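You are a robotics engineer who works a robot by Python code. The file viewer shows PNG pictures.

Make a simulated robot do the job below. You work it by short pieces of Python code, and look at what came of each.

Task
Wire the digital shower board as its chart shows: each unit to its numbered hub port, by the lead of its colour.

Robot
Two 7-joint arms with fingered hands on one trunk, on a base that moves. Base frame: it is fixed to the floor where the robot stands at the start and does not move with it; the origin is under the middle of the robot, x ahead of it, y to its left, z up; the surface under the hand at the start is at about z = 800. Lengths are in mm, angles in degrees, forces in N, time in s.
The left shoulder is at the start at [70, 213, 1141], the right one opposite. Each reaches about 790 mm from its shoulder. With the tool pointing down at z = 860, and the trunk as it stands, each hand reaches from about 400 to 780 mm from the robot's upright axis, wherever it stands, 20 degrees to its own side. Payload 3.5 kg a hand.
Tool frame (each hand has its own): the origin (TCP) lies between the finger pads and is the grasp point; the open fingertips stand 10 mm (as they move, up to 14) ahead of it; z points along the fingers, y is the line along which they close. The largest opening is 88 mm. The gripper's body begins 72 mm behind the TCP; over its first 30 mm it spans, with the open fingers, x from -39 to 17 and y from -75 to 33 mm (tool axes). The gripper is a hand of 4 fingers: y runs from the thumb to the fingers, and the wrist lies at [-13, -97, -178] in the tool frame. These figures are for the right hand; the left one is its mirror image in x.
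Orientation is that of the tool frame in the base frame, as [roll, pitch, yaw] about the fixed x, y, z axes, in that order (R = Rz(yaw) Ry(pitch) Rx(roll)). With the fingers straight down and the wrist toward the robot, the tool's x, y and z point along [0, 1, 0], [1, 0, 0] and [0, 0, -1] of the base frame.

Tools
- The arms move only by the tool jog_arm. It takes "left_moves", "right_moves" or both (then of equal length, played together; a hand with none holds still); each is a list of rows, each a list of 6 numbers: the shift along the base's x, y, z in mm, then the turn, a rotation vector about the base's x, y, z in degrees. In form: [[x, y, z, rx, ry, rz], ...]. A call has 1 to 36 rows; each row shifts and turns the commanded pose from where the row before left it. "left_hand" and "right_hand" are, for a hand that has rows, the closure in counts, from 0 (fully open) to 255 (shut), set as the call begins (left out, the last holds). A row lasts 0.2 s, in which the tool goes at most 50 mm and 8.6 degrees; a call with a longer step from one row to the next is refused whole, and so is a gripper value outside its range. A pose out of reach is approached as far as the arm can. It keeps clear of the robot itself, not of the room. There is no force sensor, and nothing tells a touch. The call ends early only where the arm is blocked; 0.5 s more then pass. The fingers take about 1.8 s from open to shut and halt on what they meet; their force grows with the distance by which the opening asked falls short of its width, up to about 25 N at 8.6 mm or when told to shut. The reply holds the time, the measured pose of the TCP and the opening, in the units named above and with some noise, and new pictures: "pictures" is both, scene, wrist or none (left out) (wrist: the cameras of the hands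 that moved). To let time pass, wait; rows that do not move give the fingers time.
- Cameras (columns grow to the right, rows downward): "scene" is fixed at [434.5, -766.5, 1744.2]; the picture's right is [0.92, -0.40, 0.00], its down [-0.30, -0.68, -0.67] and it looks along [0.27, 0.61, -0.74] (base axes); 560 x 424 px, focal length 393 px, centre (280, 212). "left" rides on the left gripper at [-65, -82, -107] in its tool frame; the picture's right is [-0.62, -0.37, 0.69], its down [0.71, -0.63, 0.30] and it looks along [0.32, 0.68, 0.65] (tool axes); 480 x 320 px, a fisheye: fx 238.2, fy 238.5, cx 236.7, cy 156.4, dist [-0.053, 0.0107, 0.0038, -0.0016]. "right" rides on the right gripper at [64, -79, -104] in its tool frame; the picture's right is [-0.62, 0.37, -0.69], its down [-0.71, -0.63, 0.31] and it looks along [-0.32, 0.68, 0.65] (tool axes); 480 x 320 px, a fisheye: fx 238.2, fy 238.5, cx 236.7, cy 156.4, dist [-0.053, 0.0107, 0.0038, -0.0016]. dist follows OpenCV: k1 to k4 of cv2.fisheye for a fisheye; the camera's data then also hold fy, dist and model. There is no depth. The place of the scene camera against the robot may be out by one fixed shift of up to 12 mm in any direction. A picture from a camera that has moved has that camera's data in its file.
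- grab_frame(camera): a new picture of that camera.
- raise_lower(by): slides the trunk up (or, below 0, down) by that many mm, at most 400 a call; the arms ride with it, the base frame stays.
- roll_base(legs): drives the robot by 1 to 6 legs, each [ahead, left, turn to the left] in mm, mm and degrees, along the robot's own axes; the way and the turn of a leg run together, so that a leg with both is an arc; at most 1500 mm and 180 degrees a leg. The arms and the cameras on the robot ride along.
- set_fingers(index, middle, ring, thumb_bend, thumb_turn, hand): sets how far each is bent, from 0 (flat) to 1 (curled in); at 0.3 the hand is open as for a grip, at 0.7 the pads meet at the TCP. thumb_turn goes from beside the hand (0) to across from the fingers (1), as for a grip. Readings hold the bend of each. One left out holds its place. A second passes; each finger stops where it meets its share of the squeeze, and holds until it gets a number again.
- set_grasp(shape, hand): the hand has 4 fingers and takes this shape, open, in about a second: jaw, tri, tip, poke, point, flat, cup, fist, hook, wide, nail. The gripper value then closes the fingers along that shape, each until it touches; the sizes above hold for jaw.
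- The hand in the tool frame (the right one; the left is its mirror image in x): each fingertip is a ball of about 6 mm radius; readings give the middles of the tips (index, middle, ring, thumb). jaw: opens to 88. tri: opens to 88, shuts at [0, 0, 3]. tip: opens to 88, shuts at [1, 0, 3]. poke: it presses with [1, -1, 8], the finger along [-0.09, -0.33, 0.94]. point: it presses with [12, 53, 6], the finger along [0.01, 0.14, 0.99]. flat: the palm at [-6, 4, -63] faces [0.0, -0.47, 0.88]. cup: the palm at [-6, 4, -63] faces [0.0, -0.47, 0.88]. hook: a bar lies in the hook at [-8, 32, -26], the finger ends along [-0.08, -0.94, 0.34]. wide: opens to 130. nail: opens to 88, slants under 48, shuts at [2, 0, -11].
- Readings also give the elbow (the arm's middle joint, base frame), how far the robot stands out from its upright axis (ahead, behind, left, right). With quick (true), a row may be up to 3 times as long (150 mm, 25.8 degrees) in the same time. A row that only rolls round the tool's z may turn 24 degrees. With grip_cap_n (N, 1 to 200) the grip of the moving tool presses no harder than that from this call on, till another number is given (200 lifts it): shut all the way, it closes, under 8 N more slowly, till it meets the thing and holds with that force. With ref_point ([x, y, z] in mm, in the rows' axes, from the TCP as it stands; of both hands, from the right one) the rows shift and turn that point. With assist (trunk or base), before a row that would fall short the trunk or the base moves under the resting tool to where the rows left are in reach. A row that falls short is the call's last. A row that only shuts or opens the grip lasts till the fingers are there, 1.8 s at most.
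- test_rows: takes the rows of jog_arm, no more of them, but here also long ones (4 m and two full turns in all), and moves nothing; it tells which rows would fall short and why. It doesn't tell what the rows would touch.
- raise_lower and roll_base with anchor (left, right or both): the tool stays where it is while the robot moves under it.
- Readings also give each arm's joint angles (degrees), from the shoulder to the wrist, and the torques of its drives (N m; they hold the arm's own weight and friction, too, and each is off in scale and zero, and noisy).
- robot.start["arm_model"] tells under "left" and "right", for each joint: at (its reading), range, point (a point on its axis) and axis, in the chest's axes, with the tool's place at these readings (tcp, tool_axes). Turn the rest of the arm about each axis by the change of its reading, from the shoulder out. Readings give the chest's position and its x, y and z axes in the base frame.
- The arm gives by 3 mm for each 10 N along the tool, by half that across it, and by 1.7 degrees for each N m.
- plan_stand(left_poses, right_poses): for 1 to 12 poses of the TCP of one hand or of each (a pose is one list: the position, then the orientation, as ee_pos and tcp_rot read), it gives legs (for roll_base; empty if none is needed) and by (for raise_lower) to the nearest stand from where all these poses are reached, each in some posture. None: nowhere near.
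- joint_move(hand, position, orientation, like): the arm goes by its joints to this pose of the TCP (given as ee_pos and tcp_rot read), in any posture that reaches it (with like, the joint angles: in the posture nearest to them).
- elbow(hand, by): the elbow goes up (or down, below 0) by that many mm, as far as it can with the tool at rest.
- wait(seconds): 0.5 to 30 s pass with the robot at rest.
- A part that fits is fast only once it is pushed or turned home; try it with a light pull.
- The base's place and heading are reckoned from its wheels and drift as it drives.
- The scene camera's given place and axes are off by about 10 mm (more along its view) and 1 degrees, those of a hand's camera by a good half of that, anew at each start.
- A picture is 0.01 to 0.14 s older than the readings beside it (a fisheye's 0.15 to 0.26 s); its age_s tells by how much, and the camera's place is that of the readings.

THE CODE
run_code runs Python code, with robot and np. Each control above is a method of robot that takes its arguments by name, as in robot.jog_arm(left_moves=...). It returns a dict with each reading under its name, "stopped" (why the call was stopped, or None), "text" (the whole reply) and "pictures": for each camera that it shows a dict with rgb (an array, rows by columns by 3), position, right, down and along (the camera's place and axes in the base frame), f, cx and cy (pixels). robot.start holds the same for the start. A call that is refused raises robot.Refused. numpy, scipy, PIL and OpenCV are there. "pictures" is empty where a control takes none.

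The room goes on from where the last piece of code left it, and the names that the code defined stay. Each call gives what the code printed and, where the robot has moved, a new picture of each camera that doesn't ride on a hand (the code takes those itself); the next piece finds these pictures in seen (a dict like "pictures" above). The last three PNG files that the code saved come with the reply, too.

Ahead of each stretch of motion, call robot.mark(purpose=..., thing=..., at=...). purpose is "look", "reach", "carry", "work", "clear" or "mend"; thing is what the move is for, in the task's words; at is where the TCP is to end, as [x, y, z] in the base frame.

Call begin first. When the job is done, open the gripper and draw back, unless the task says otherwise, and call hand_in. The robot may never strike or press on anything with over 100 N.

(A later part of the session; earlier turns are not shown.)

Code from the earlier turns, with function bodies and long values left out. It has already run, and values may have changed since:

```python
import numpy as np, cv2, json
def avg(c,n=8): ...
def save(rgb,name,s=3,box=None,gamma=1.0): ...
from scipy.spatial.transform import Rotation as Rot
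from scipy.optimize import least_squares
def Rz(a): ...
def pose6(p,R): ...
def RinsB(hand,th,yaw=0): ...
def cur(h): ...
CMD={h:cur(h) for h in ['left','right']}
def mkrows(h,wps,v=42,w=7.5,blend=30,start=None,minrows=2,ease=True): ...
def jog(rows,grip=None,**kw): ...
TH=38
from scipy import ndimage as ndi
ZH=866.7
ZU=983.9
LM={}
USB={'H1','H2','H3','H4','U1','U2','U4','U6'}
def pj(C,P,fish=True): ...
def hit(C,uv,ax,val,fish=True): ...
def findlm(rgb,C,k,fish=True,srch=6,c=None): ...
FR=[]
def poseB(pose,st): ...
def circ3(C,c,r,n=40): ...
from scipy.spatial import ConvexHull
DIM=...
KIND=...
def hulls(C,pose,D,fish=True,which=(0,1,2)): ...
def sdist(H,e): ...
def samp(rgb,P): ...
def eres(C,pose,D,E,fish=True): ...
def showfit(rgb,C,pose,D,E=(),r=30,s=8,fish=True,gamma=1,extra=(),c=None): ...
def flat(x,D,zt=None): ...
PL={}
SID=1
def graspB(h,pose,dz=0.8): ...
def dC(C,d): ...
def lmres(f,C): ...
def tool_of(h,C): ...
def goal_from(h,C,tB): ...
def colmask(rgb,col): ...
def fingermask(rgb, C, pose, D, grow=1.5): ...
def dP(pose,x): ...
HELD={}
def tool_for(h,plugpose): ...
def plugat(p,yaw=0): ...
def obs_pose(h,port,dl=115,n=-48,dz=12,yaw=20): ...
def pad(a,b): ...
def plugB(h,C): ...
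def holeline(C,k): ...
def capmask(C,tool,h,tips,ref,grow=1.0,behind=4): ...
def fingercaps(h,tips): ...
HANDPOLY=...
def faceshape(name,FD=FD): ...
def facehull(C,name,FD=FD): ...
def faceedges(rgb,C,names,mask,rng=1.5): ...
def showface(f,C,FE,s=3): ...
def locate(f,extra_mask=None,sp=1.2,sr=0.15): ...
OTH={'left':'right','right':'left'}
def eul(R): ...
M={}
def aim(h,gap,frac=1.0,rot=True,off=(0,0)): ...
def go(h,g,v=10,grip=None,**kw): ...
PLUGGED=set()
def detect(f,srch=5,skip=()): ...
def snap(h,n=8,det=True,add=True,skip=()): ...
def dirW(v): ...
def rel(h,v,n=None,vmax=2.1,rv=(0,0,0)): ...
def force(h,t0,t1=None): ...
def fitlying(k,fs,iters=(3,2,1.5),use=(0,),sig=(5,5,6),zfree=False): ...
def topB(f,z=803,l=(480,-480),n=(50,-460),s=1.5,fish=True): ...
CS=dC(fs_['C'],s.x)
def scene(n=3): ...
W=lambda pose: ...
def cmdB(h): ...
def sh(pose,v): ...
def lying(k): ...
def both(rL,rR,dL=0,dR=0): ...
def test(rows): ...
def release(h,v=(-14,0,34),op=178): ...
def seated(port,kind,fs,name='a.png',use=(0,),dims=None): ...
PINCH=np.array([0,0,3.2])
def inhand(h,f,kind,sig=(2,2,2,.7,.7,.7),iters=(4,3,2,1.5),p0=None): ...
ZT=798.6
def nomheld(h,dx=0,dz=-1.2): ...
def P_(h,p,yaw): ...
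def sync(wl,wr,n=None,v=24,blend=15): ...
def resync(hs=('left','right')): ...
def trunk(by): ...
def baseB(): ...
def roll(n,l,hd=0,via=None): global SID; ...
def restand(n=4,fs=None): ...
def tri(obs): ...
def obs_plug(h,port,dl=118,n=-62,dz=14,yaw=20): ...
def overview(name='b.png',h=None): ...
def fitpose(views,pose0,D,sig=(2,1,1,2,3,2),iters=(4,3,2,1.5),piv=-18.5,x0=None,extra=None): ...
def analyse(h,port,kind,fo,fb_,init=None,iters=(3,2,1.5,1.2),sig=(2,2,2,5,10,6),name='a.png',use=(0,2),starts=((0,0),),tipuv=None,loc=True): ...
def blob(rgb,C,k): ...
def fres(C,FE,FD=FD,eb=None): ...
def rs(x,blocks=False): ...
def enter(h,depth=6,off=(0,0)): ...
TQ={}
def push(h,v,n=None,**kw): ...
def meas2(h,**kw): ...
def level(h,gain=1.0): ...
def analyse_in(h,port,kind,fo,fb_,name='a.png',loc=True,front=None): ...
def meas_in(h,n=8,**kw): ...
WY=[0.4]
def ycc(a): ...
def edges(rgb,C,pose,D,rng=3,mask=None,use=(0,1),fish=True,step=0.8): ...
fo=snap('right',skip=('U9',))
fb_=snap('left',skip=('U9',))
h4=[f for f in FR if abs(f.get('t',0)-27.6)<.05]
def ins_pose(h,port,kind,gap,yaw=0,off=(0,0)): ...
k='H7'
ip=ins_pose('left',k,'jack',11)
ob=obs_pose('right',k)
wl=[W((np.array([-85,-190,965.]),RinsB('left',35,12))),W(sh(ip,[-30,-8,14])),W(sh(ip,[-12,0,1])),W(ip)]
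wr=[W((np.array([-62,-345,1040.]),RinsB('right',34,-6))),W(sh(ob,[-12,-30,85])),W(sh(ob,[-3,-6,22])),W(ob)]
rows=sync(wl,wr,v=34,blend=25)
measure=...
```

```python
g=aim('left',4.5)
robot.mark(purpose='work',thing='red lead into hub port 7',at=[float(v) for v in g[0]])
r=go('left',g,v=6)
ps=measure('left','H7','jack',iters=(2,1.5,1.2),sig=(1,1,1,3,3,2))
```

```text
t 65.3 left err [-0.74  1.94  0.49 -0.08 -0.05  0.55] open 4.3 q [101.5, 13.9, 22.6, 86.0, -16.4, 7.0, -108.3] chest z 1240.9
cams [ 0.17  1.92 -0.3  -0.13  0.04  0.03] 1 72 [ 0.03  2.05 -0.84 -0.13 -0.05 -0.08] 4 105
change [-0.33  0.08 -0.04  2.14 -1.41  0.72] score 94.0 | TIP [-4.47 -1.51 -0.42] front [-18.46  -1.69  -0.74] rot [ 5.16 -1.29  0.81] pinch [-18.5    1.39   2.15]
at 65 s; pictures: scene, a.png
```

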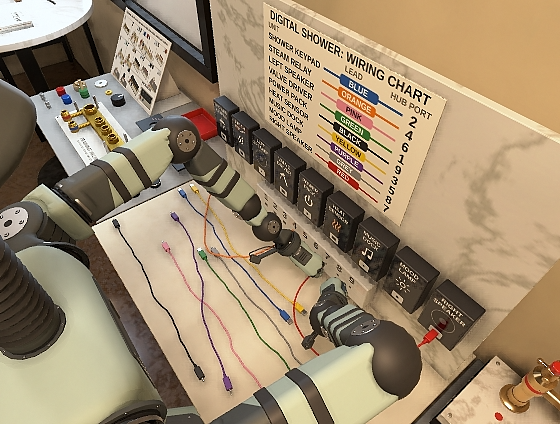

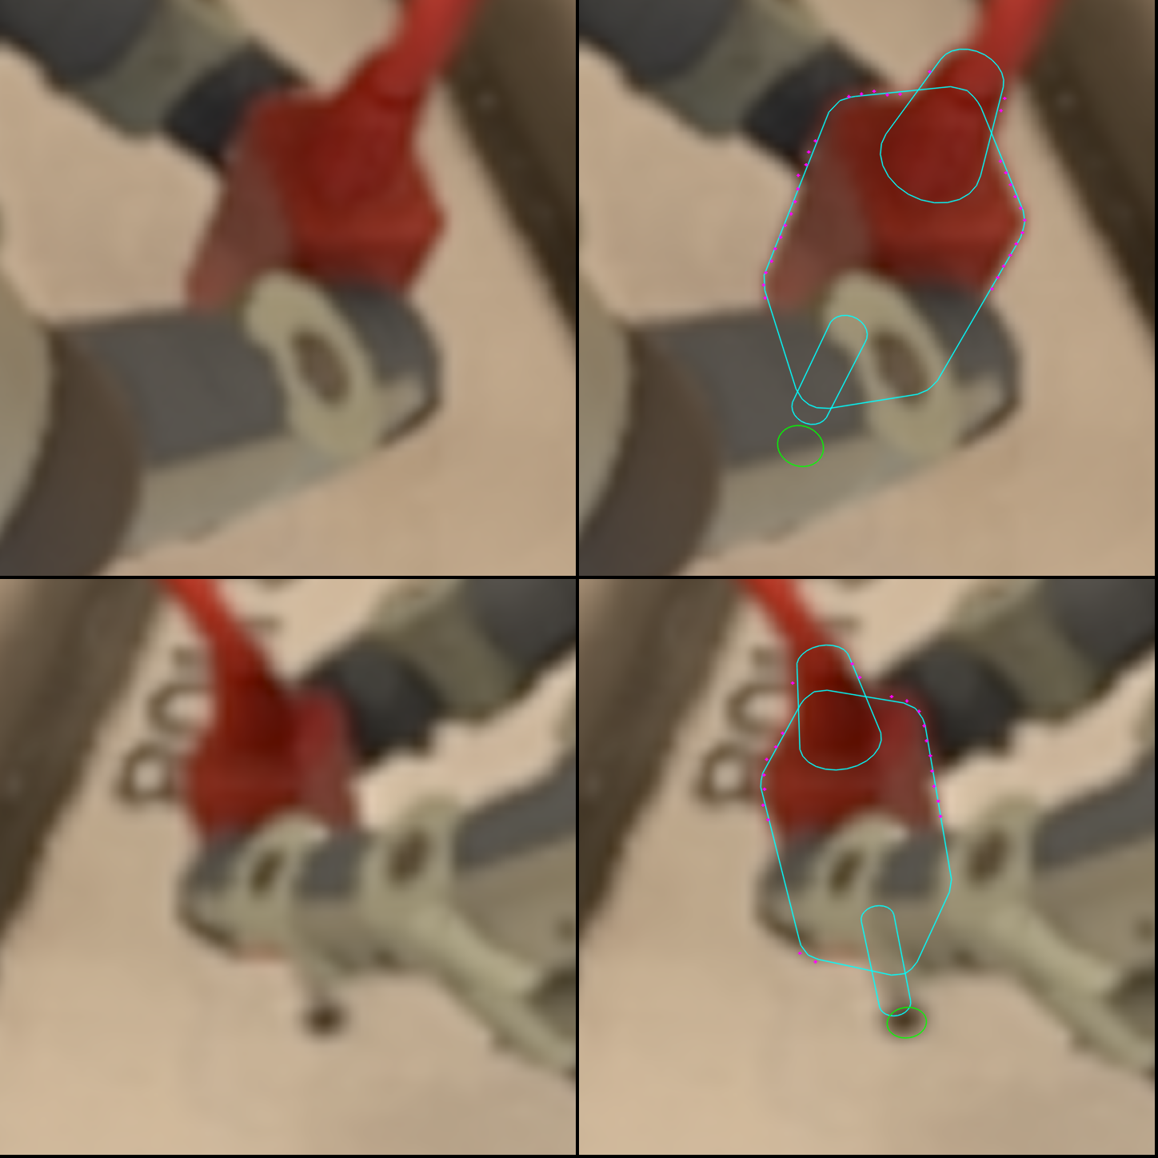

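```python
REF={}
def imshift(f0,f1,c,r=45):
    """shift of the still background near pixel c between two frames of the resting camera"""
    a=f0['rgb'].mean(2).astype(np.float32);b=f1['rgb'].mean(2).astype(np.float32)
    Y,X=np.indices(a.shape)+.5;P=hit(f0['C'],np.stack([X,Y],-1),0,0)
    onface=((np.abs(P[...,1])<225)&(np.abs(P[...,2]-ZH-6)<42))|((np.abs(P[...,2]-ZU-48)<60)&(np.abs((P[...,1]+50)%100-50)<38)&(np.abs(P[...,1])<440))
    ga=cv2.GaussianBlur(a,(0,0),.8);gb=cv2.GaussianBlur(b,(0,0),.8)
    gain=np.median(gb[onface]/np.maximum(ga[onface],1));gb/=gain
    hp=lambda g:g-cv2.GaussianBlur(g,(0,0),4)
    ga,gb=hp(ga),hp(gb);gy,gx=np.gradient(ga)
    m=onface&~ndi.binary_dilation(HANDPOLY[f0['h']],iterations=8)&(np.hypot(X-c[0],Y-c[1])<r*2.4)
    for f in (f0,f1):
        if 'handmask' in f: m&=~f['handmask']
    d=np.zeros(2);yy,xx=np.nonzero(m)
    if len(yy)<200: return None
    for it in range(12):
        e=ndi.map_coordinates(gb,[yy+d[1],xx+d[0]],order=1,mode='nearest')-ga[yy,xx];w=1/(1+(e/3)**2)
        J=np.stack([gx[yy,xx],gy[yy,xx]],1);d-=np.linalg.solve((J*w[:,None]).T@J+1e-3*np.eye(2),(J*w[:,None]).T@e)
    return d
def handmask(f,h,tool):
    pts=np.array([[x,y,z] for x in(-34,16) for y,z in((-22,10),(22,10),(40,-25),(42,-70),(-45,-50),(-10,-150),(-130,-150),(-140,-210),(-50,-220))]+[[-32,0,30],[-28,10,22],[-28,-10,22],[32,8,-20],[32,-8,-20]],float)*[1 if h=='right' else -1,1,1]
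    uv=pj(f['C'],tool[0]+pts@tool[1].T);m=np.zeros((320,480),np.uint8);cv2.fillConvexPoly(m,np.round(uv[ConvexHull(uv).vertices]).astype(np.int32),1)
    return ndi.binary_dilation(m>0,iterations=5)
def lmres(f,C):
    ks=list(f['obs'])
    if not ks: return np.zeros(0)
    sg=np.array([0.05 if k==f.get('pin') else (0.3 if k[0]=='D' else 0.15) for k in ks])
    return ((pj(C,np.array([LM[k] for k in ks]))-np.array([f['obs'][k] for k in ks]))/sg[:,None]).ravel()
def prep(h,port,fo,fb_,near):
    fb_['handmask']=handmask(fb_,h,poseB(fo['pose'],fo['st']))
    if not near:
        for f in (fo,fb_):
            locate(f)
            if port in USB:
                o=findlm(f['rgb'],f['C'],port,srch=2);u=o['uv'] if o and o['ring']<.2 and o['area']>115 else None
            else: u=blob(f['rgb'],f['C'],port)
            if u is not None and np.linalg.norm(u-pj(f['C'],LM[port]))<1.2: f['obs'][port]=u;f['pin']=port
        if port in fb_['obs']: REF[port]=fb_
    elif port in REF and np.linalg.norm(REF[port]['cmd'][0]-fb_['cmd'][0])<.01:
        f0=REF[port];d=imshift(f0,fb_,f0['obs'][port])
        if d is not None and np.linalg.norm(d)<2: fb_['obs'][port]=f0['obs'][port]+d;fb_['pin']=port
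        print('watcher shift',d)
def measure(h,port,kind,n=10,near=True,**kw):
    fo=snap(h,n,skip=(port,),add=not near);fb_=snap(OTH[h],n,skip=(port,),add=not near)
    prep(h,port,fo,fb_,near);return analyse(h,port,kind,fo,fb_,**kw)
def meas_in(h,n=8,**kw):
    m=M[h];fo=snap(h,n,skip=(m['port'],),add=False);fb_=snap(OTH[h],n,skip=(m['port'],),add=False)
    prep(h,m['port'],fo,fb_,True);return analyse_in(h,m['port'],m['kind'],fo,fb_,**kw)
f0=FR[-3];f0['handmask']=handmask(f0,'left',poseB(FR[-4]['pose'],SID));REF['H7']=f0;print(f0['h'],f0['obs'].get('H7'))
m=M['left'];prep('left','H7',m['fo'],m['fb'],True);ps=analyse('left','H7','jack',m['fo'],m['fb'],iters=(1.5,1.2),sig=(1,1,1,3,3,2),name=None)
g=aim('left',3.2,rot=False);print(g[0]-CMD['left'][0])
r=go('left',g,v=3)
ps=measure('left','H7','jack',iters=(2,1.5,1.2),sig=(1,1,1,3,3,2))
```

```text
right [266.94 117.14]
watcher shift [-0.1 -0.1]
cams [ 0.17  1.92 -0.3  -0.13  0.04  0.03] 1 72 [ 0.88  2.31 -0.56 -0.18 -0.08  0.02] 5 105
change [-0.04  0.13  0.12 -0.23  0.08  0.22] score 97.0 | TIP [-4.52 -1.26 -0.32] front [-18.51  -1.5   -0.63] rot [ 4.93 -1.22  1.03] pinch [-18.45   1.25   2.03]
[1.01 1.52 0.32]
t 66.3 left err [ 0.05  1.82  1.17 -0.08 -0.05  0.55] open 4.3 q [101.6, 14.1, 22.4, 85.9, -16.5, 6.8, -108.2] chest z 1240.9
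watcher shift [-0.18 -0.2 ]
cams [-0.95  2.22 -0.31 -0.23  0.01 -0.04] 2 74 [ 0.93  2.35 -0.49 -0.17 -0.08  0.01] 5 101
change [-0.04  0.12  0.11 -0.43  0.18  0.17] score 89.0 | TIP [-3.62  0.19  0.72] front [-17.61  -0.08   0.44] rot [ 4.4  -1.09  1.14] pinch [-18.42   1.12   1.93]
at 66 s; pictures: scene, a.png
```

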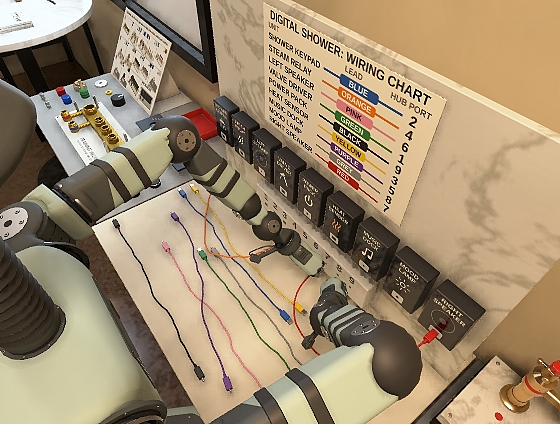

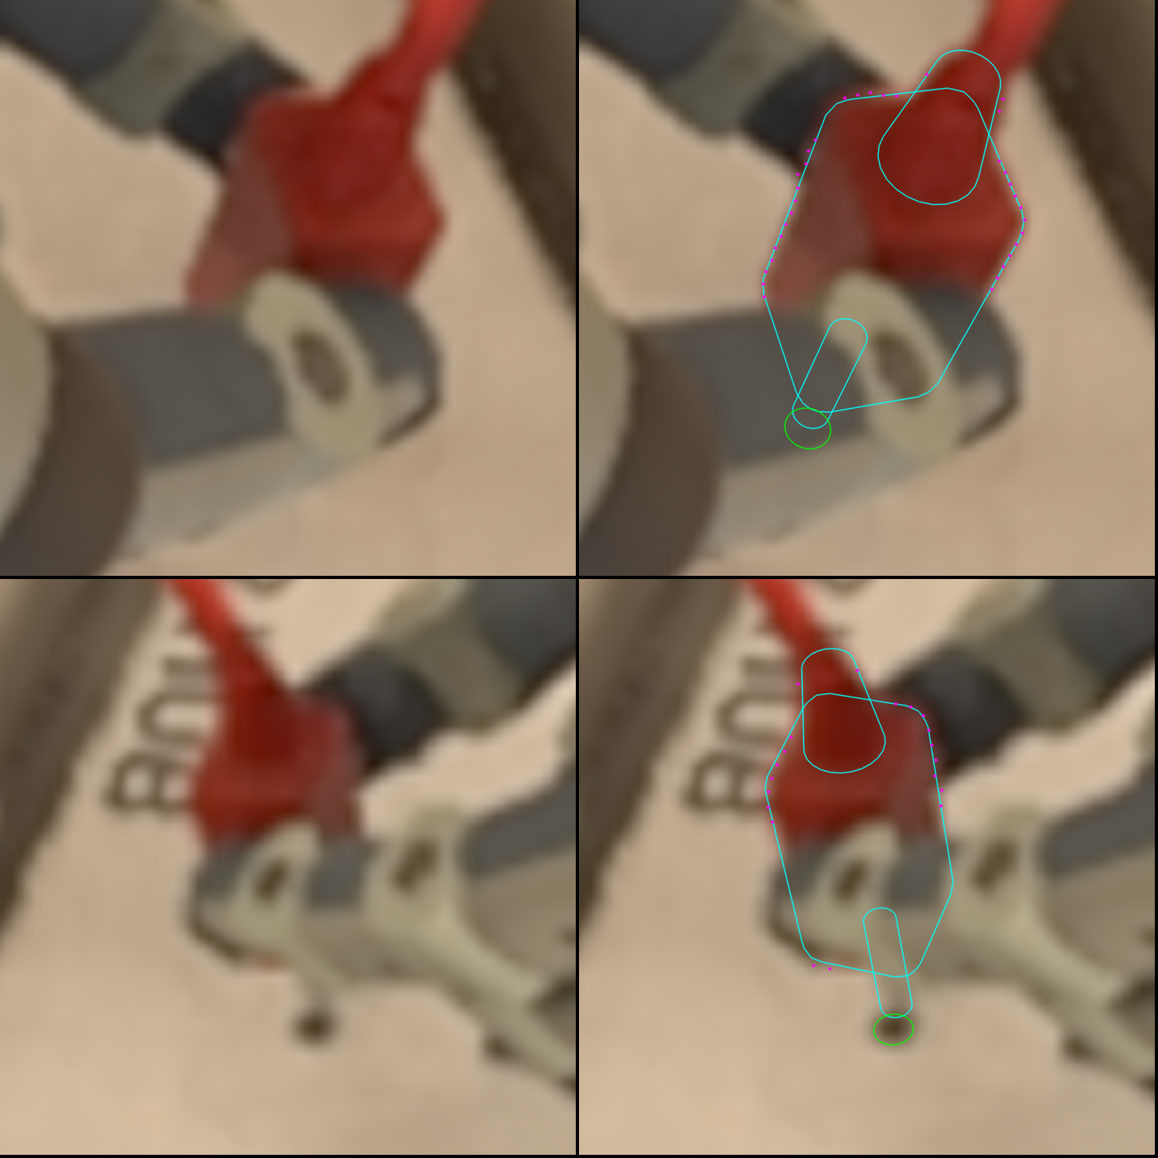

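```python
r=enter('left',7,off=(0,.15))
ps=measure('left','H7','jack',iters=(3,2,1.5,1.2),sig=(2,1,1,3,4,3))
```

```text
t 67.7 left err [-3.16  1.99  0.03 -0.25  0.21  0.4 ] open 4.7 q [100.5, 13.4, 22.7, 82.7, -16.5, 4.8, -107.4] chest z 1239.0
[[0.7, 11.5, 3.7], [1.2, -11.3, 3.0]] F [ 6.35 -1.03 -3.13]
watcher shift [-0.35  0.02]
cams [-0.83  1.55 -0.17 -0.1   0.01  0.03] 2 91 [ 1.48  2.74 -0.62 -0.15 -0.07 -0.02] 6 97
change [-0.25 -0.51 -0.55  0.61 -2.62  0.11] score 109.0 | TIP [ 3.72 -0.38 -0.12] front [-10.25  -0.6   -0.97] rot [ 5.05 -3.42  1.06] pinch [-18.06   1.65   2.44]
at 68 s; pictures: scene, a.png
```

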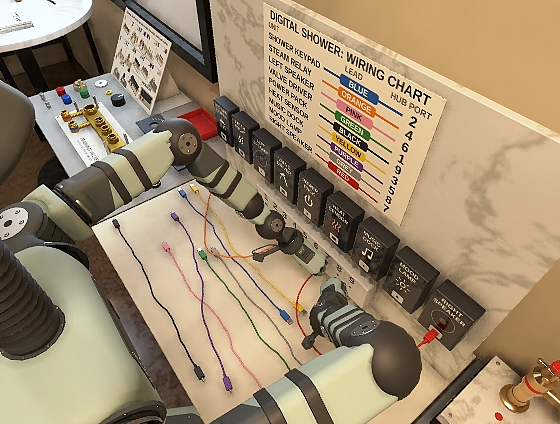

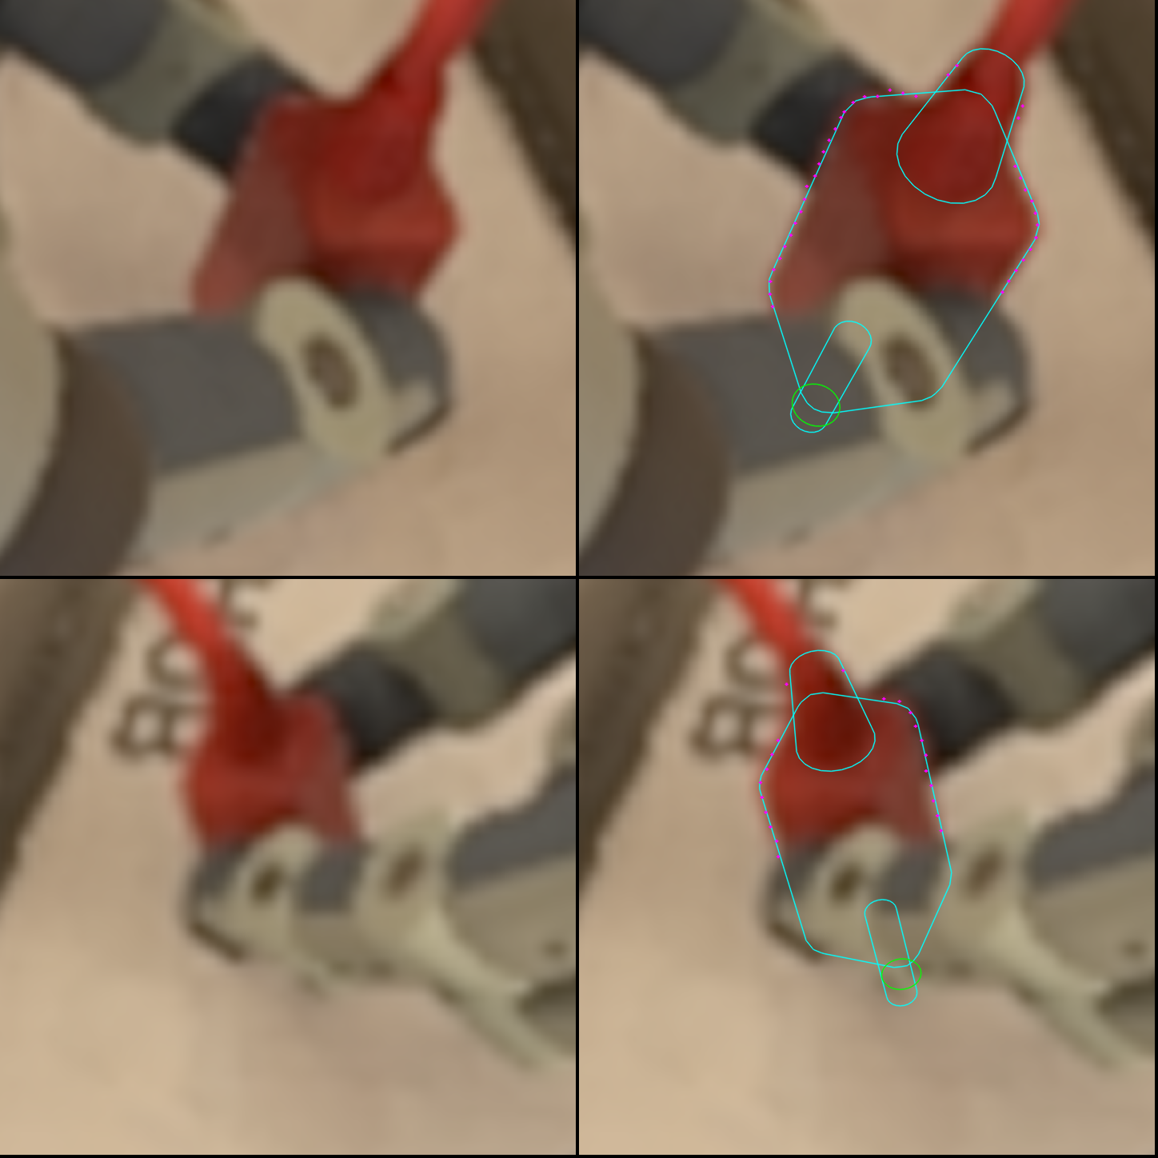

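```python
def level(h,gain=1.0):
    m=M[h];ps=m['ps'];c=ps[0]+ps[1]@[-18.5,0,0]-LM[m['port']];return -np.array([0,c[1],c[2]])*gain
def press(h,d,gain=.8,**kw):
    lv=level(h,gain);print('level',lv)
    n=max(2,int(np.ceil(d/2.8)));rows=rel(h,[d,0,0],n=n)
    for i in range(2): rows[i][:3]=[float(v) for v in np.array(rows[i][:3])+dirW(lv/2)]
    r=jog({h:rows},**kw);print(r[h+'_fingertips'][::3],'F',force(h,TQ[h]));return r
press('left',10);ps=meas_in('left')
```

```text
level [-0.    0.72  1.67]
t 68.8 left err [-7.06 -0.49 -0.14 -0.28  0.3   0.4 ] open 4.2 q [100.3, 13.1, 22.8, 80.8, -16.3, 3.0, -106.7] chest z 1240.2
[[-1.1, 11.3, 4.8], [-0.7, -10.7, 2.8]] F [10.82 -0.77 -3.1 ]
watcher shift [-0.49  0.09]
IN: score 84.0 front [-5.31 -0.36  0.02] +- 0.16 depth 8.7 rot [4.69 0.1  2.35] pinch [-16.67   1.55   2.14]
at 69 s; pictures: scene, a.png
```

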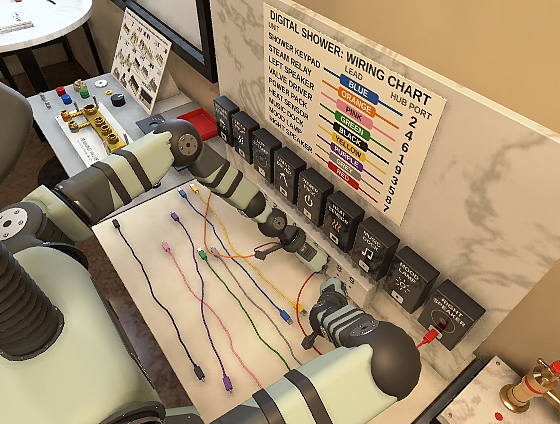

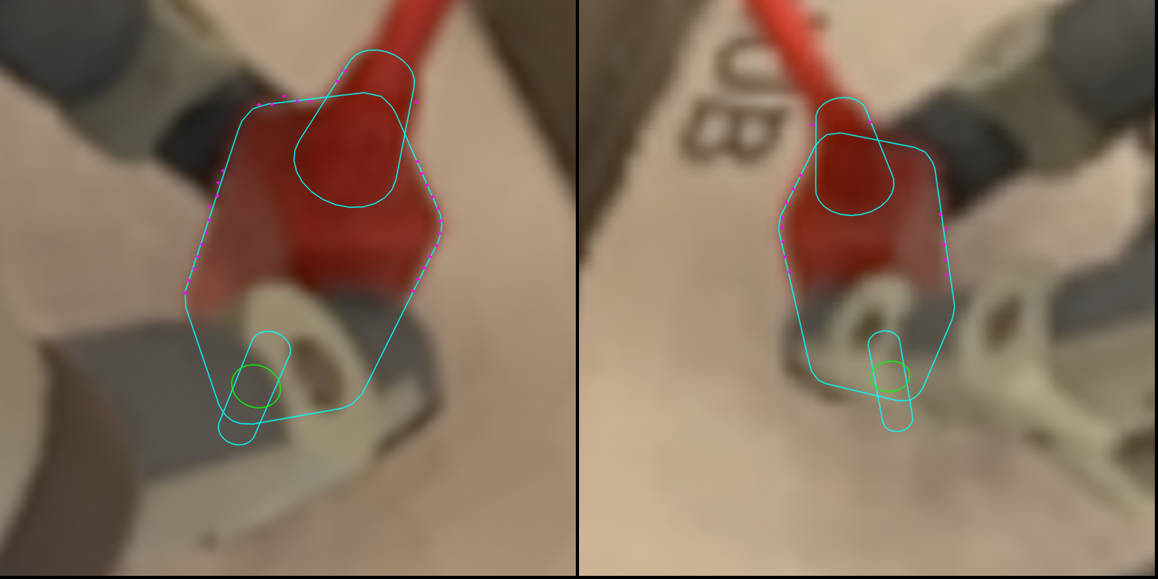

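```python
press('left',9.5,.5);ps=meas_in('left')
```

```text
level [-0.    0.56 -0.01]
t 70.2 left err [-10.41  -0.91  -0.93  -0.4    0.69   0.2 ] open 4.6 q [99.5, 12.6, 22.9, 78.0, -16.3, 0.8, -105.9] chest z 1239.3
[[-1.0, 10.7, 4.2], [-0.7, -10.7, 2.8]] F [18.49 -1.06 -3.77]
watcher shift [-0.55 -0.54]
IN: score 87.0 front [ 0.18 -0.44 -0.01] +- 0.16 depth 14.2 rot [2.58 0.38 1.21] pinch [-15.79   1.45   2.68]
at 70 s; pictures: scene, a.png
```

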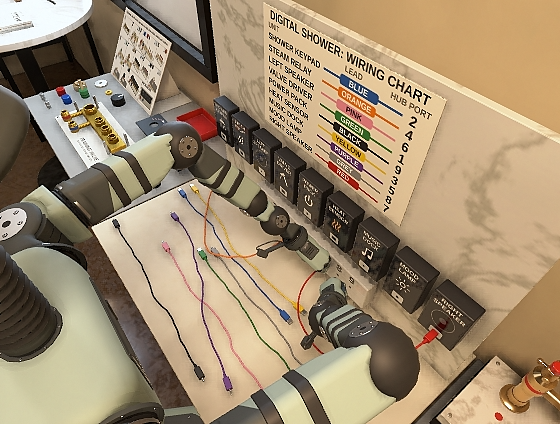

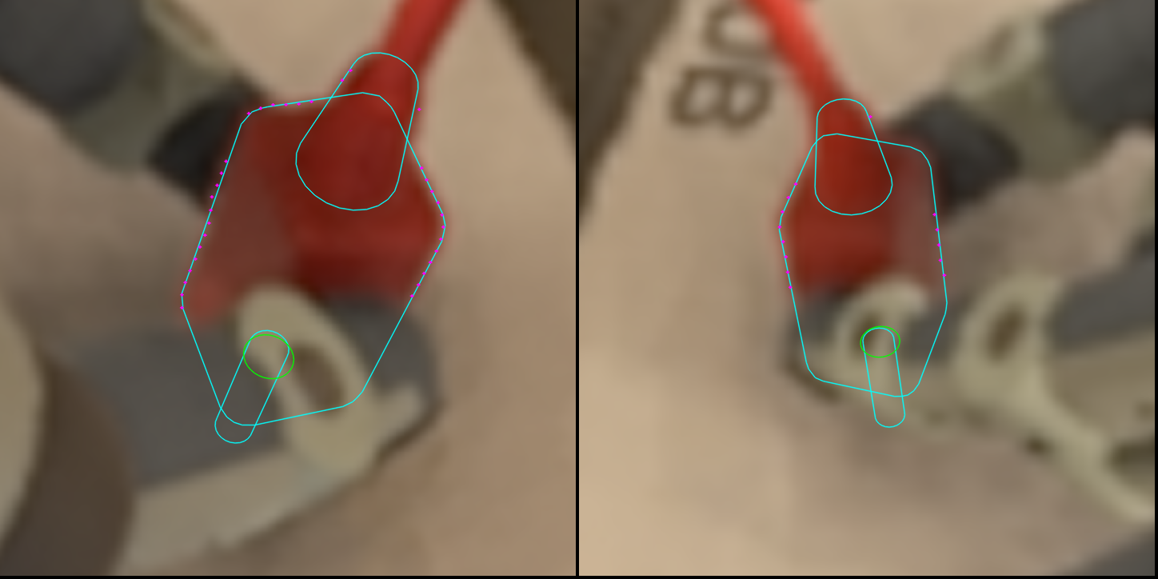

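```python
def capmask(C,tool,h,tips,ref,grow=1.0,behind=4):
    m=np.zeros((320*4,480*4),np.uint8);polys=[];caps=fingercaps(h,tips)
    if behind<50:
        side=(tool[1].T@(C[0]-tool[0]))[1];caps=caps[:3] if side>0 else caps[3:]
    for a,b,r in caps:
        a=tool[0]+tool[1]@a;b=tool[0]+tool[1]@b
        uv=np.vstack([circ3(C,a,r),circ3(C,b,r)]);H=uv[ConvexHull(uv).vertices];polys.append(np.vstack([H,H[:1]]))
        cv2.fillConvexPoly(m,np.round(H*4).astype(np.int32),1)
    m=cv2.distanceTransform((m==0).astype(np.uint8),cv2.DIST_L2,3)<=grow*4
    return m[2::4,2::4],polys
def finish(h,back=14,thing='plug',rv=(-16,0,34)):
    m=M[h];port,kind=m['port'],m['kind']
    robot.mark(purpose='work',thing='light pull on the '+thing,at=[float(v) for v in cur(h)[0]])
    push(h,[-back,0,0],n=4);ps=meas_in(h,front=0,name='b.png')
    if ps[0][0]-LM[port][0]<-1.0: print('NOT HOLDING');return False
    release(h,rv);PLUGGED.add(port)
    fo=snap(h,skip=(port,));fb_=snap(OTH[h],skip=(port,));prep(h,port,fo,fb_,True)
    seated(port,kind,[fo,fb_],use=(0,2));M['last']=(fo,fb_);return True
finish('left',13.5,'red plug in hub port 7')
save(topB(scene(),fish=False),'c.png',1)
```

```text
t 71.5 left err [ 0.07 -0.07  0.67 -0.19  0.02  0.6 ] open 5.3 q [99.8, 14.0, 24.2, 80.9, -15.4, 3.4, -108.1] chest z 1241.4
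[[0.1, 9.4, 4.2], [3.3, -11.0, 3.8]] F [0.99 0.94 0.64]
watcher shift [ 0.3  -1.57]
IN: score 101.0 front [-0.18 -0.04  0.08] +- 0.14 depth 13.8 rot [ 3.91  0.86 -0.91] pinch [-18.13   1.02   1.54]
t 74.1 left err [-0.12  1.92  1.17 -0.19  0.02  0.6 ] open 25.4 q [107.5, 15.7, 23.4, 90.4, -13.9, 5.7, -107.3] chest z 1243.0
watcher shift [-0.12 -1.22]
H7 front [0.09 0.08 0.02] rot [ 4.57  0.62 -0.8 ]
at 74 s; pictures: scene, b.png, a.png, c.png
```

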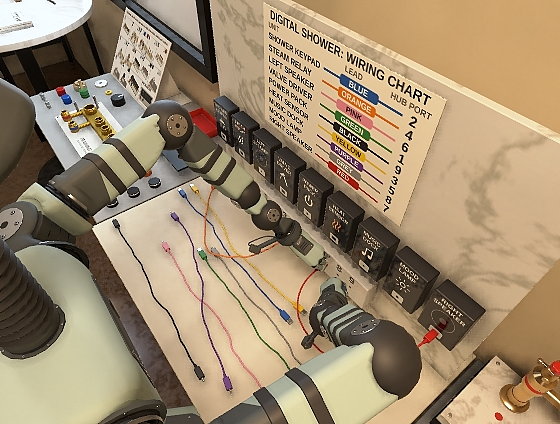

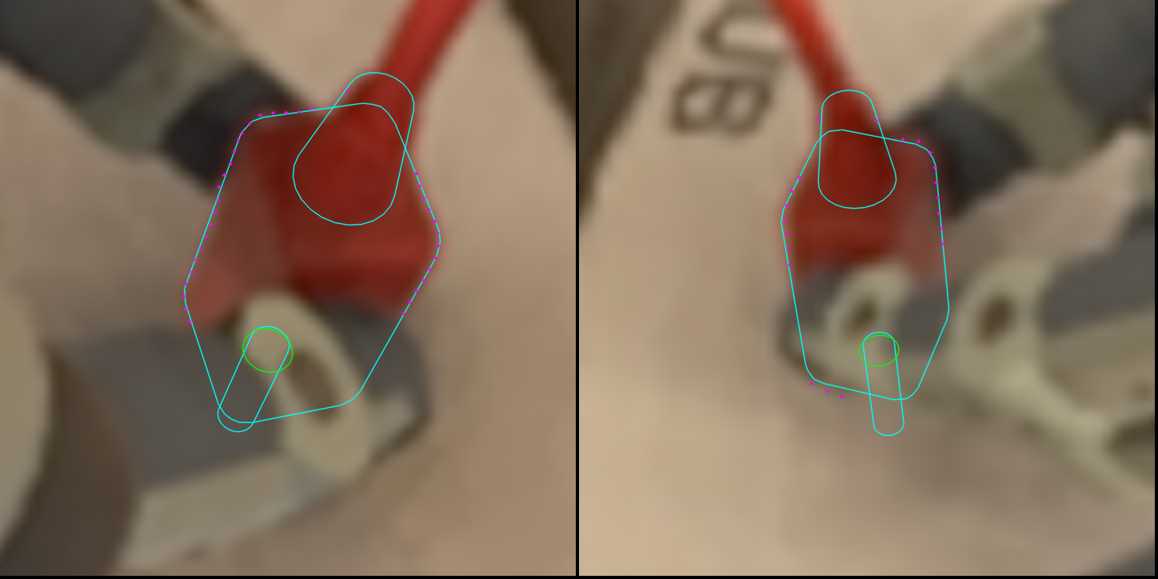

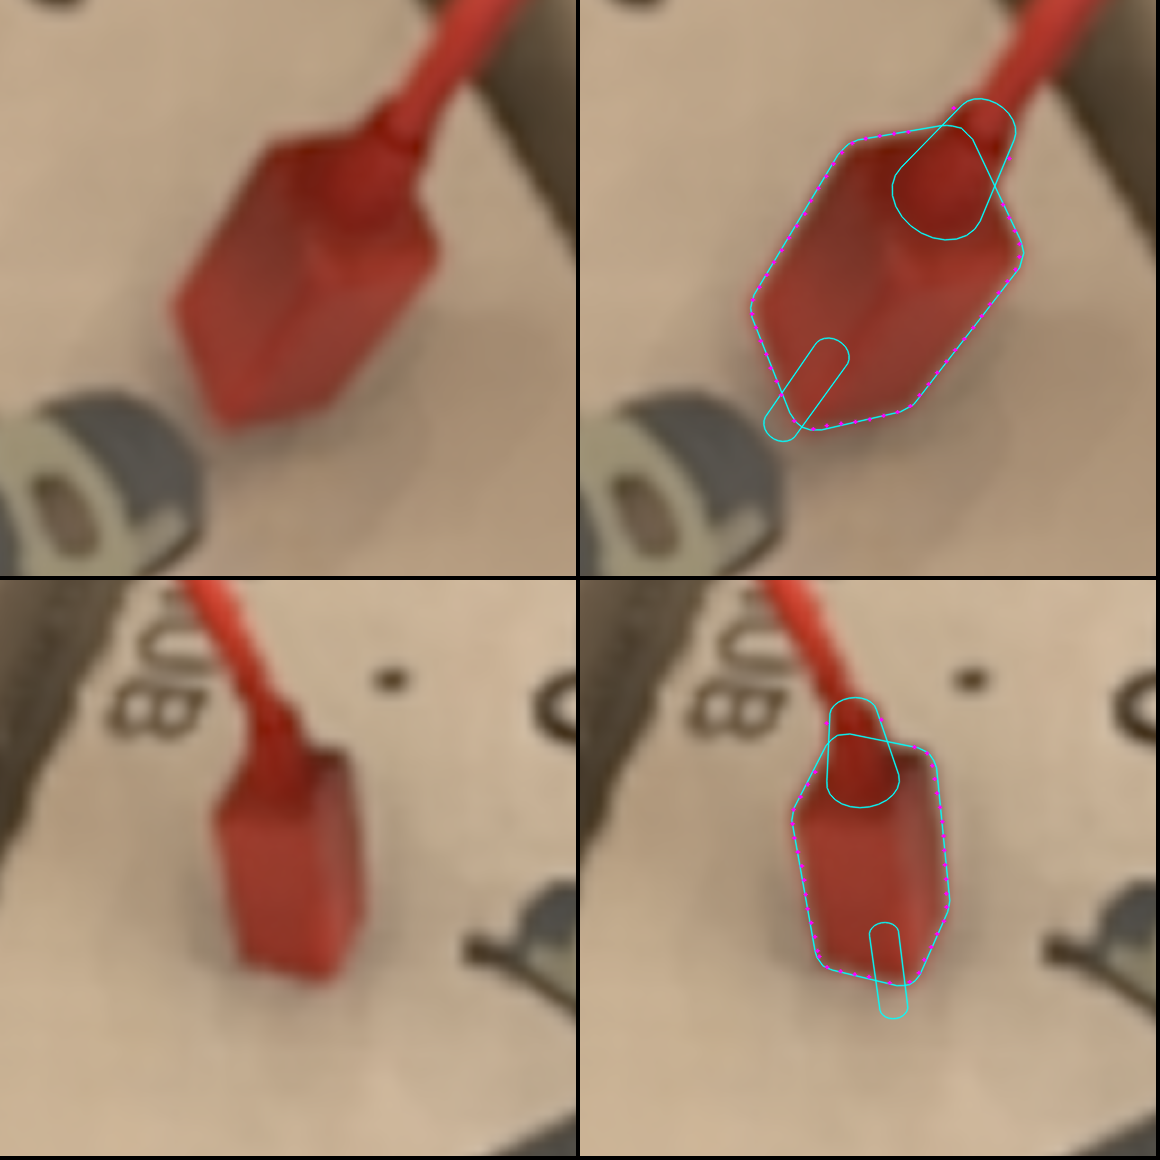

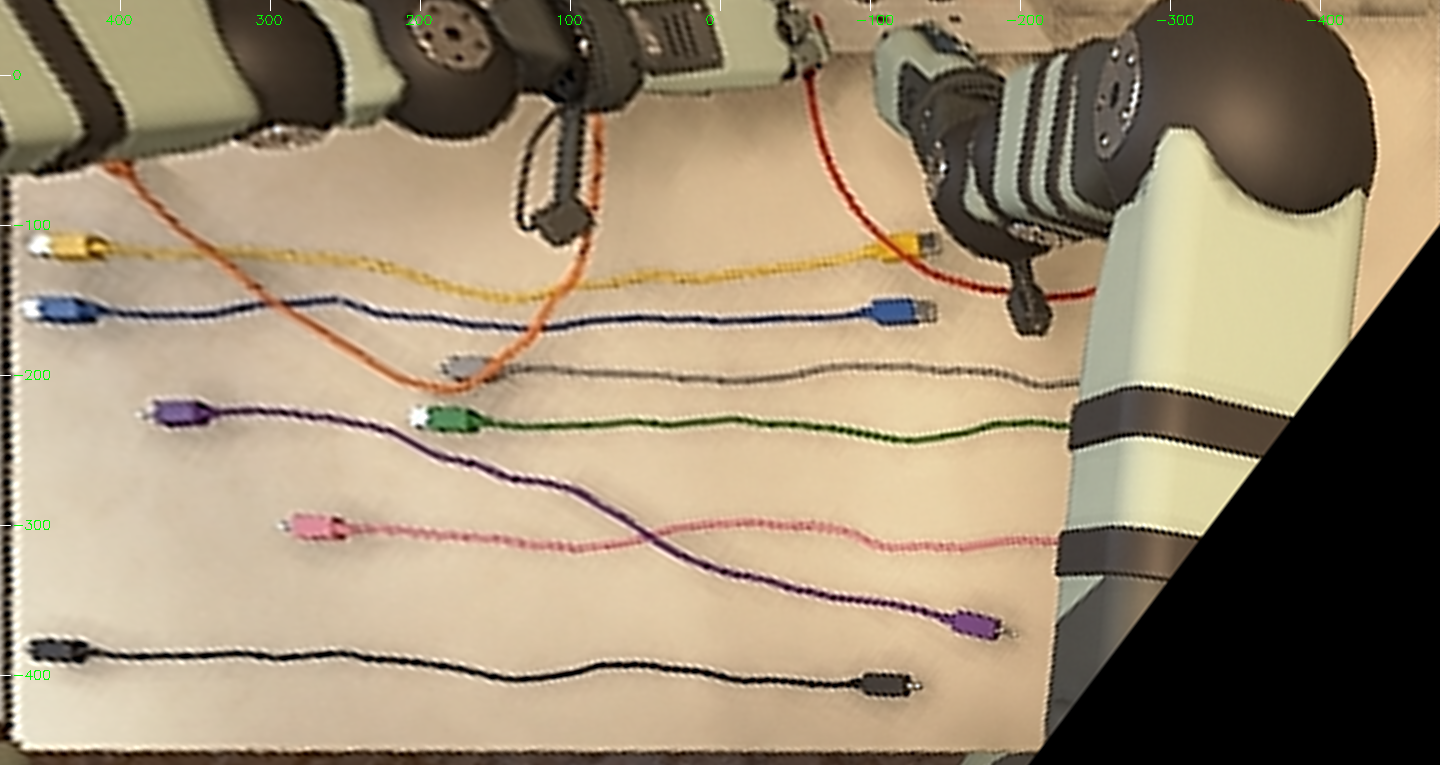

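```python
def scene_fit(k,guess,sc=None):
    sc=sc or scene();D=DIM[KIND[k[:-1]]];x0=np.array(guess,float);x=x0.copy()
    for rng in (3,2,1.5):
        E=edges(sc['rgb'],CS,flat(x,D),D,rng,None,(0,),fish=False,step=.5)
        x=least_squares(lambda x:np.r_[eres(CS,flat(x,D),D,E,False)/.4,(x-x0)/[8,8,10]],x,loss='cauchy',f_scale=2).x
    PL[k]=x;print(k,x);return showfit(sc['rgb'],CS,flat(x,D),D,E,r=16,s=12,fish=False)
sc=dict(rgb=avg('scene',3)['rgb'],C=CS)
PL['orangeL']=np.array([-41,419,48.])
gL=graspB('left',lying('orangeL'),0.2)
b=baseB();nb=np.array([-630,120.]);dB=np.r_[nb-b[:2],0];print(b,dB)
preL=sh(gL,[-25,-15,105]);obR=obs_pose('right','U2',n=-75)
cL,cR=cmdB('left'),cmdB('right')
wl=[W(sh(cL,[-45,35,45])),W((np.array([-105,40,960.]),RinsB('left',TH,25))),W(sh(preL,-dB))]
wr=[W(sh(cR,[-12,0,50])),W(sh(cR,[-25,45,105])),W(sh(obR,-dB))]
rows=sync(wl,wr,v=36,blend=25);ok=test(rows)
print(robot.plan_stand(left_poses=[pose6(*W(gL)),pose6(*W((LM['U2']+[-18,0,0],RinsB('left',31))))],right_poses=[pose6(*W(obR))])['text'])
```

```text
[-621.33 -160.04   -0.29] [ -8.67 280.04   0.  ]
10 rows: ['every row is in reach']
legs: [[150.0, 150.0, 0.0]]
by: 0.0
at 74 s; pictures: scene
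```

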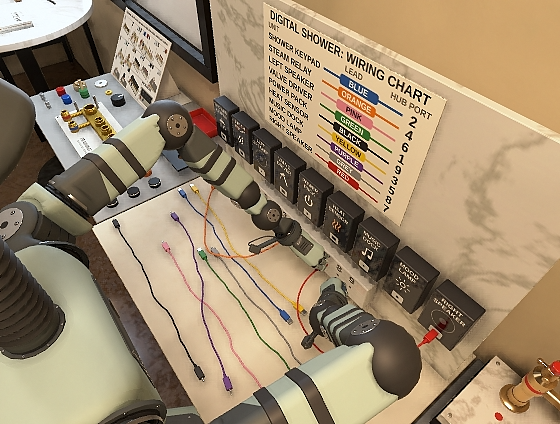

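```python
robot.mark(purpose='reach',thing='orange lead, left plug',at=[float(v) for v in W(gL)[0]])
r=jog(rows,{'left':178})
roll(*nb)
fs=restand()
print(cmdB('left')[0],cmdB('right')[0])
save(np.hstack([f['rgb'] for f in fs]),'b.png',1.7)
f=fs[0];f['mask']=HANDPOLY['left'];ps,Es=fitlying('orangeL',[f],iters=(6,4,3,2,1.5),use=(0,2),sig=(8,8,10));print(PL['orangeL'])
save(showfit(f['rgb'],f['C'],ps,DIM['usb'],Es[0],r=40,s=8),'a.png',1)
```

```text
t 76.7 left err [-0.96  5.1  -0.97 -0.2  -0.16  0.52] open 25.4 q [115.0, 34.0, 15.4, 110.3, -1.7, 41.0, -91.5] chest z 1239.6
t 76.7 right err [ 2.22  4.76 -1.1  -0.21  0.23 -0.08] open 28.8 q [114.5, -1.2, 49.6, 96.1, 25.9, 26.0, -78.3] chest z 1239.6
t 79.0 legs [[ -9.3 280.    0.3]] base [-623.48  110.13   -0.39] [-5.63  4.84 -0.07 -0.04 -0.07  0.55] [-1.9   4.18 -1.5  -0.05  0.21 -0.05]
stand [2.76 0.18 0.63] from [  1.9  -16.9    0.03] res 1.1 [['U2', 'U3'], ['H1', 'D1', 'U1', 'H2', 'D2', 'U2', 'H3', 'D3']] base [-623.91  120.67    0.21]
[-75.86 394.21 912.87] [ -69.4   190.47 1000.9 ]
[-44.39 417.39  44.68]
at 79 s; pictures: scene, b.png, a.png
```

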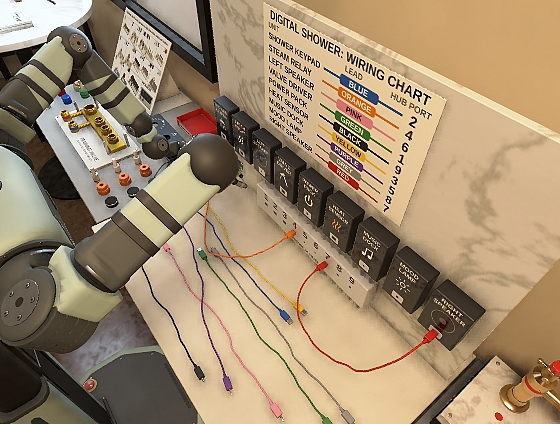

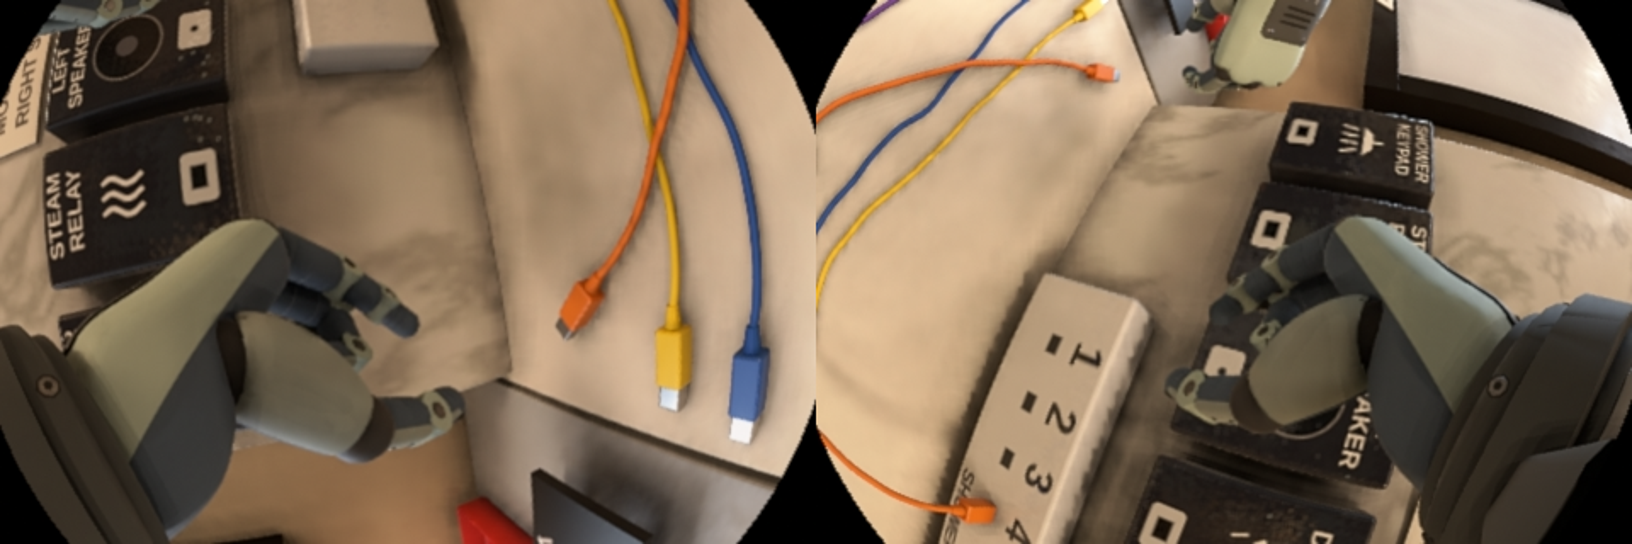

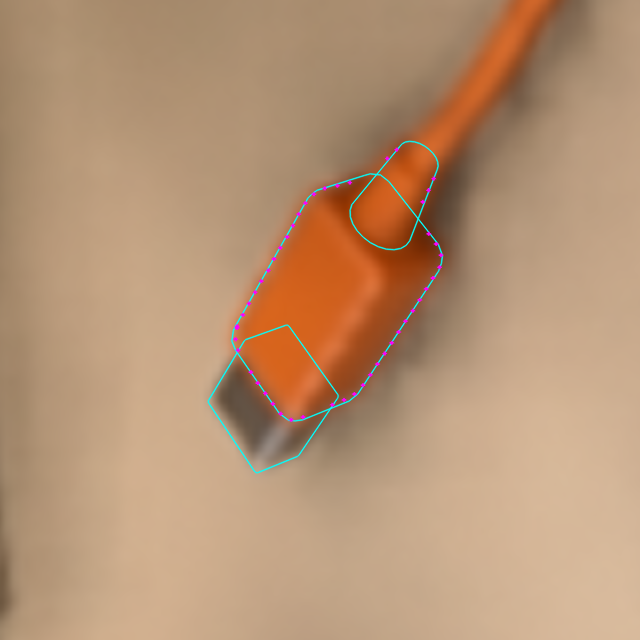

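```python
def syncCMD(f):
    h=f['h'];p,R=W(tool_of(h,f['C']));CMD[h]=(p,R);f['cmd']=CMD[h]
for f in fs: syncCMD(f)
for k in('yellowL','blueL'): fitlying(k,[fs[0]],use=(0,2));print(k,PL[k])
PICKZ=0.0
def check_pick(h,k,n=5):
    f=snap(h,n,add=False);locate(f);t=tool_of(h,f['C'])
    f['mask']=capmask(f['C'],t,h,f['tips'],t[0],grow=1)[0];old=PL[k].copy()
    ps,Es=fitlying(k,[f],iters=(4,3,2,1.5),use=(0,2),sig=(2,2,2),zfree=True)
    pin=ps[1].T@(t[0]+t[1]@PINCH-ps[0]);print(h,k,'pinch in plug frame',pin,'plug moved',PL[k]-old,(ps[0][2]-ZT-6.55).round(1),'tips',f['tips'][::3].ravel())
    HELD[h]=(PINCH-t[1].T@ps[1]@[pin[0],0,pin[2]],t[1].T@ps[1])
    f['im']=showfit(f['rgb'],f['C'],ps,DIM[KIND[k[:-1]]],Es[0],r=48,s=7,gamma=.8);f['pin']=None;return f,pin
gL=graspB('left',lying('orangeL'),PICKZ)
rows={'left':mkrows('left',[W(sh(gL,[0,0,30])),W(gL)],v=20,blend=12)}
if test(rows):
    r=jog(rows);f,pin=check_pick('left','orangeL');save(f['im'],'a.png',1)
```

```text
yellowL [-117.69  441.95   89.97]
blueL [-160.18  448.08   90.32]
7 rows: ['every row is in reach']
t 80.7 left err [ 0.25  1.32  1.53  0.54 -0.26  0.19] open 25.2 q [93.7, 28.0, 15.1, 89.1, -16.2, 37.1, -97.3] chest z 1238.4
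left orangeL pinch in plug frame [-21.63  -0.03   4.98] plug moved [2.63 0.44 0.56] -0.2 tips [ -0.4  19.3   4.4   1.  -20.3   2.9]
at 81 s; pictures: scene, a.png
```

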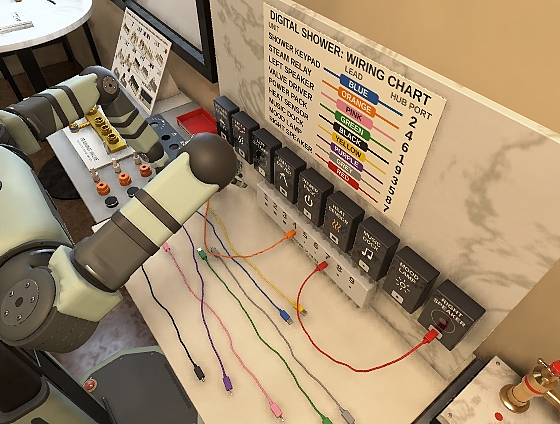

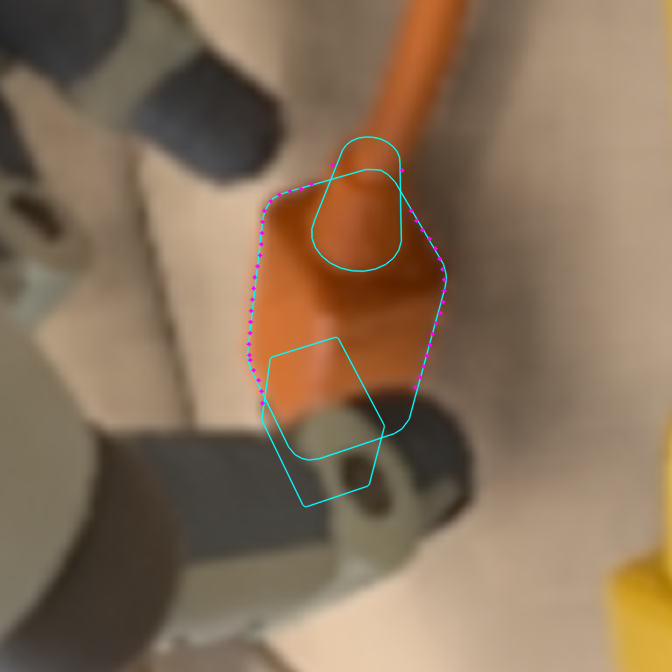

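```python
print(f['d'],list(f['obs']),[(n,len(e)) for n,e in f['FE']],fs[0]['d'],inhand('left',f,'usb')[1])
def fix_pick(h,k,pin,tz=0.6):
    v=lying(k)[1]@(np.array([-19.5,0,tz])-pin);print('fix',v)
    return rel(h,v,n=2)
r=jog({'left':fix_pick('left','orangeL',pin)});f,pin=check_pick('left','orangeL');save(f['im'],'a.png',1)
```

```text
[ 0.03 -3.18  3.24 -0.09 -0.1  -0.43] ['U2', 'U3'] [('H1', 9), ('U2', 35), ('U2p', 87), ('U3p', 51)] [-1.1   0.77 -0.57 -0.38  0.   -0.15] [-24.37  15.45  11.25   0.7    9.84   0.12]
fix [ 1.48  1.54 -4.38]
t 81.5 left err [-0.27 -1.19  6.31  0.42 -0.46  0.3 ] open 27.0 q [93.2, 27.7, 15.3, 88.1, -16.3, 36.7, -97.0] chest z 1238.7
left orangeL pinch in plug frame [-20.38  -2.58   0.97] plug moved [-0.97 -0.28 -0.77] 0.3 tips [  0.1  17.5   3.6   0.7 -21.1   3.1]
at 81 s; pictures: scene, a.png
```

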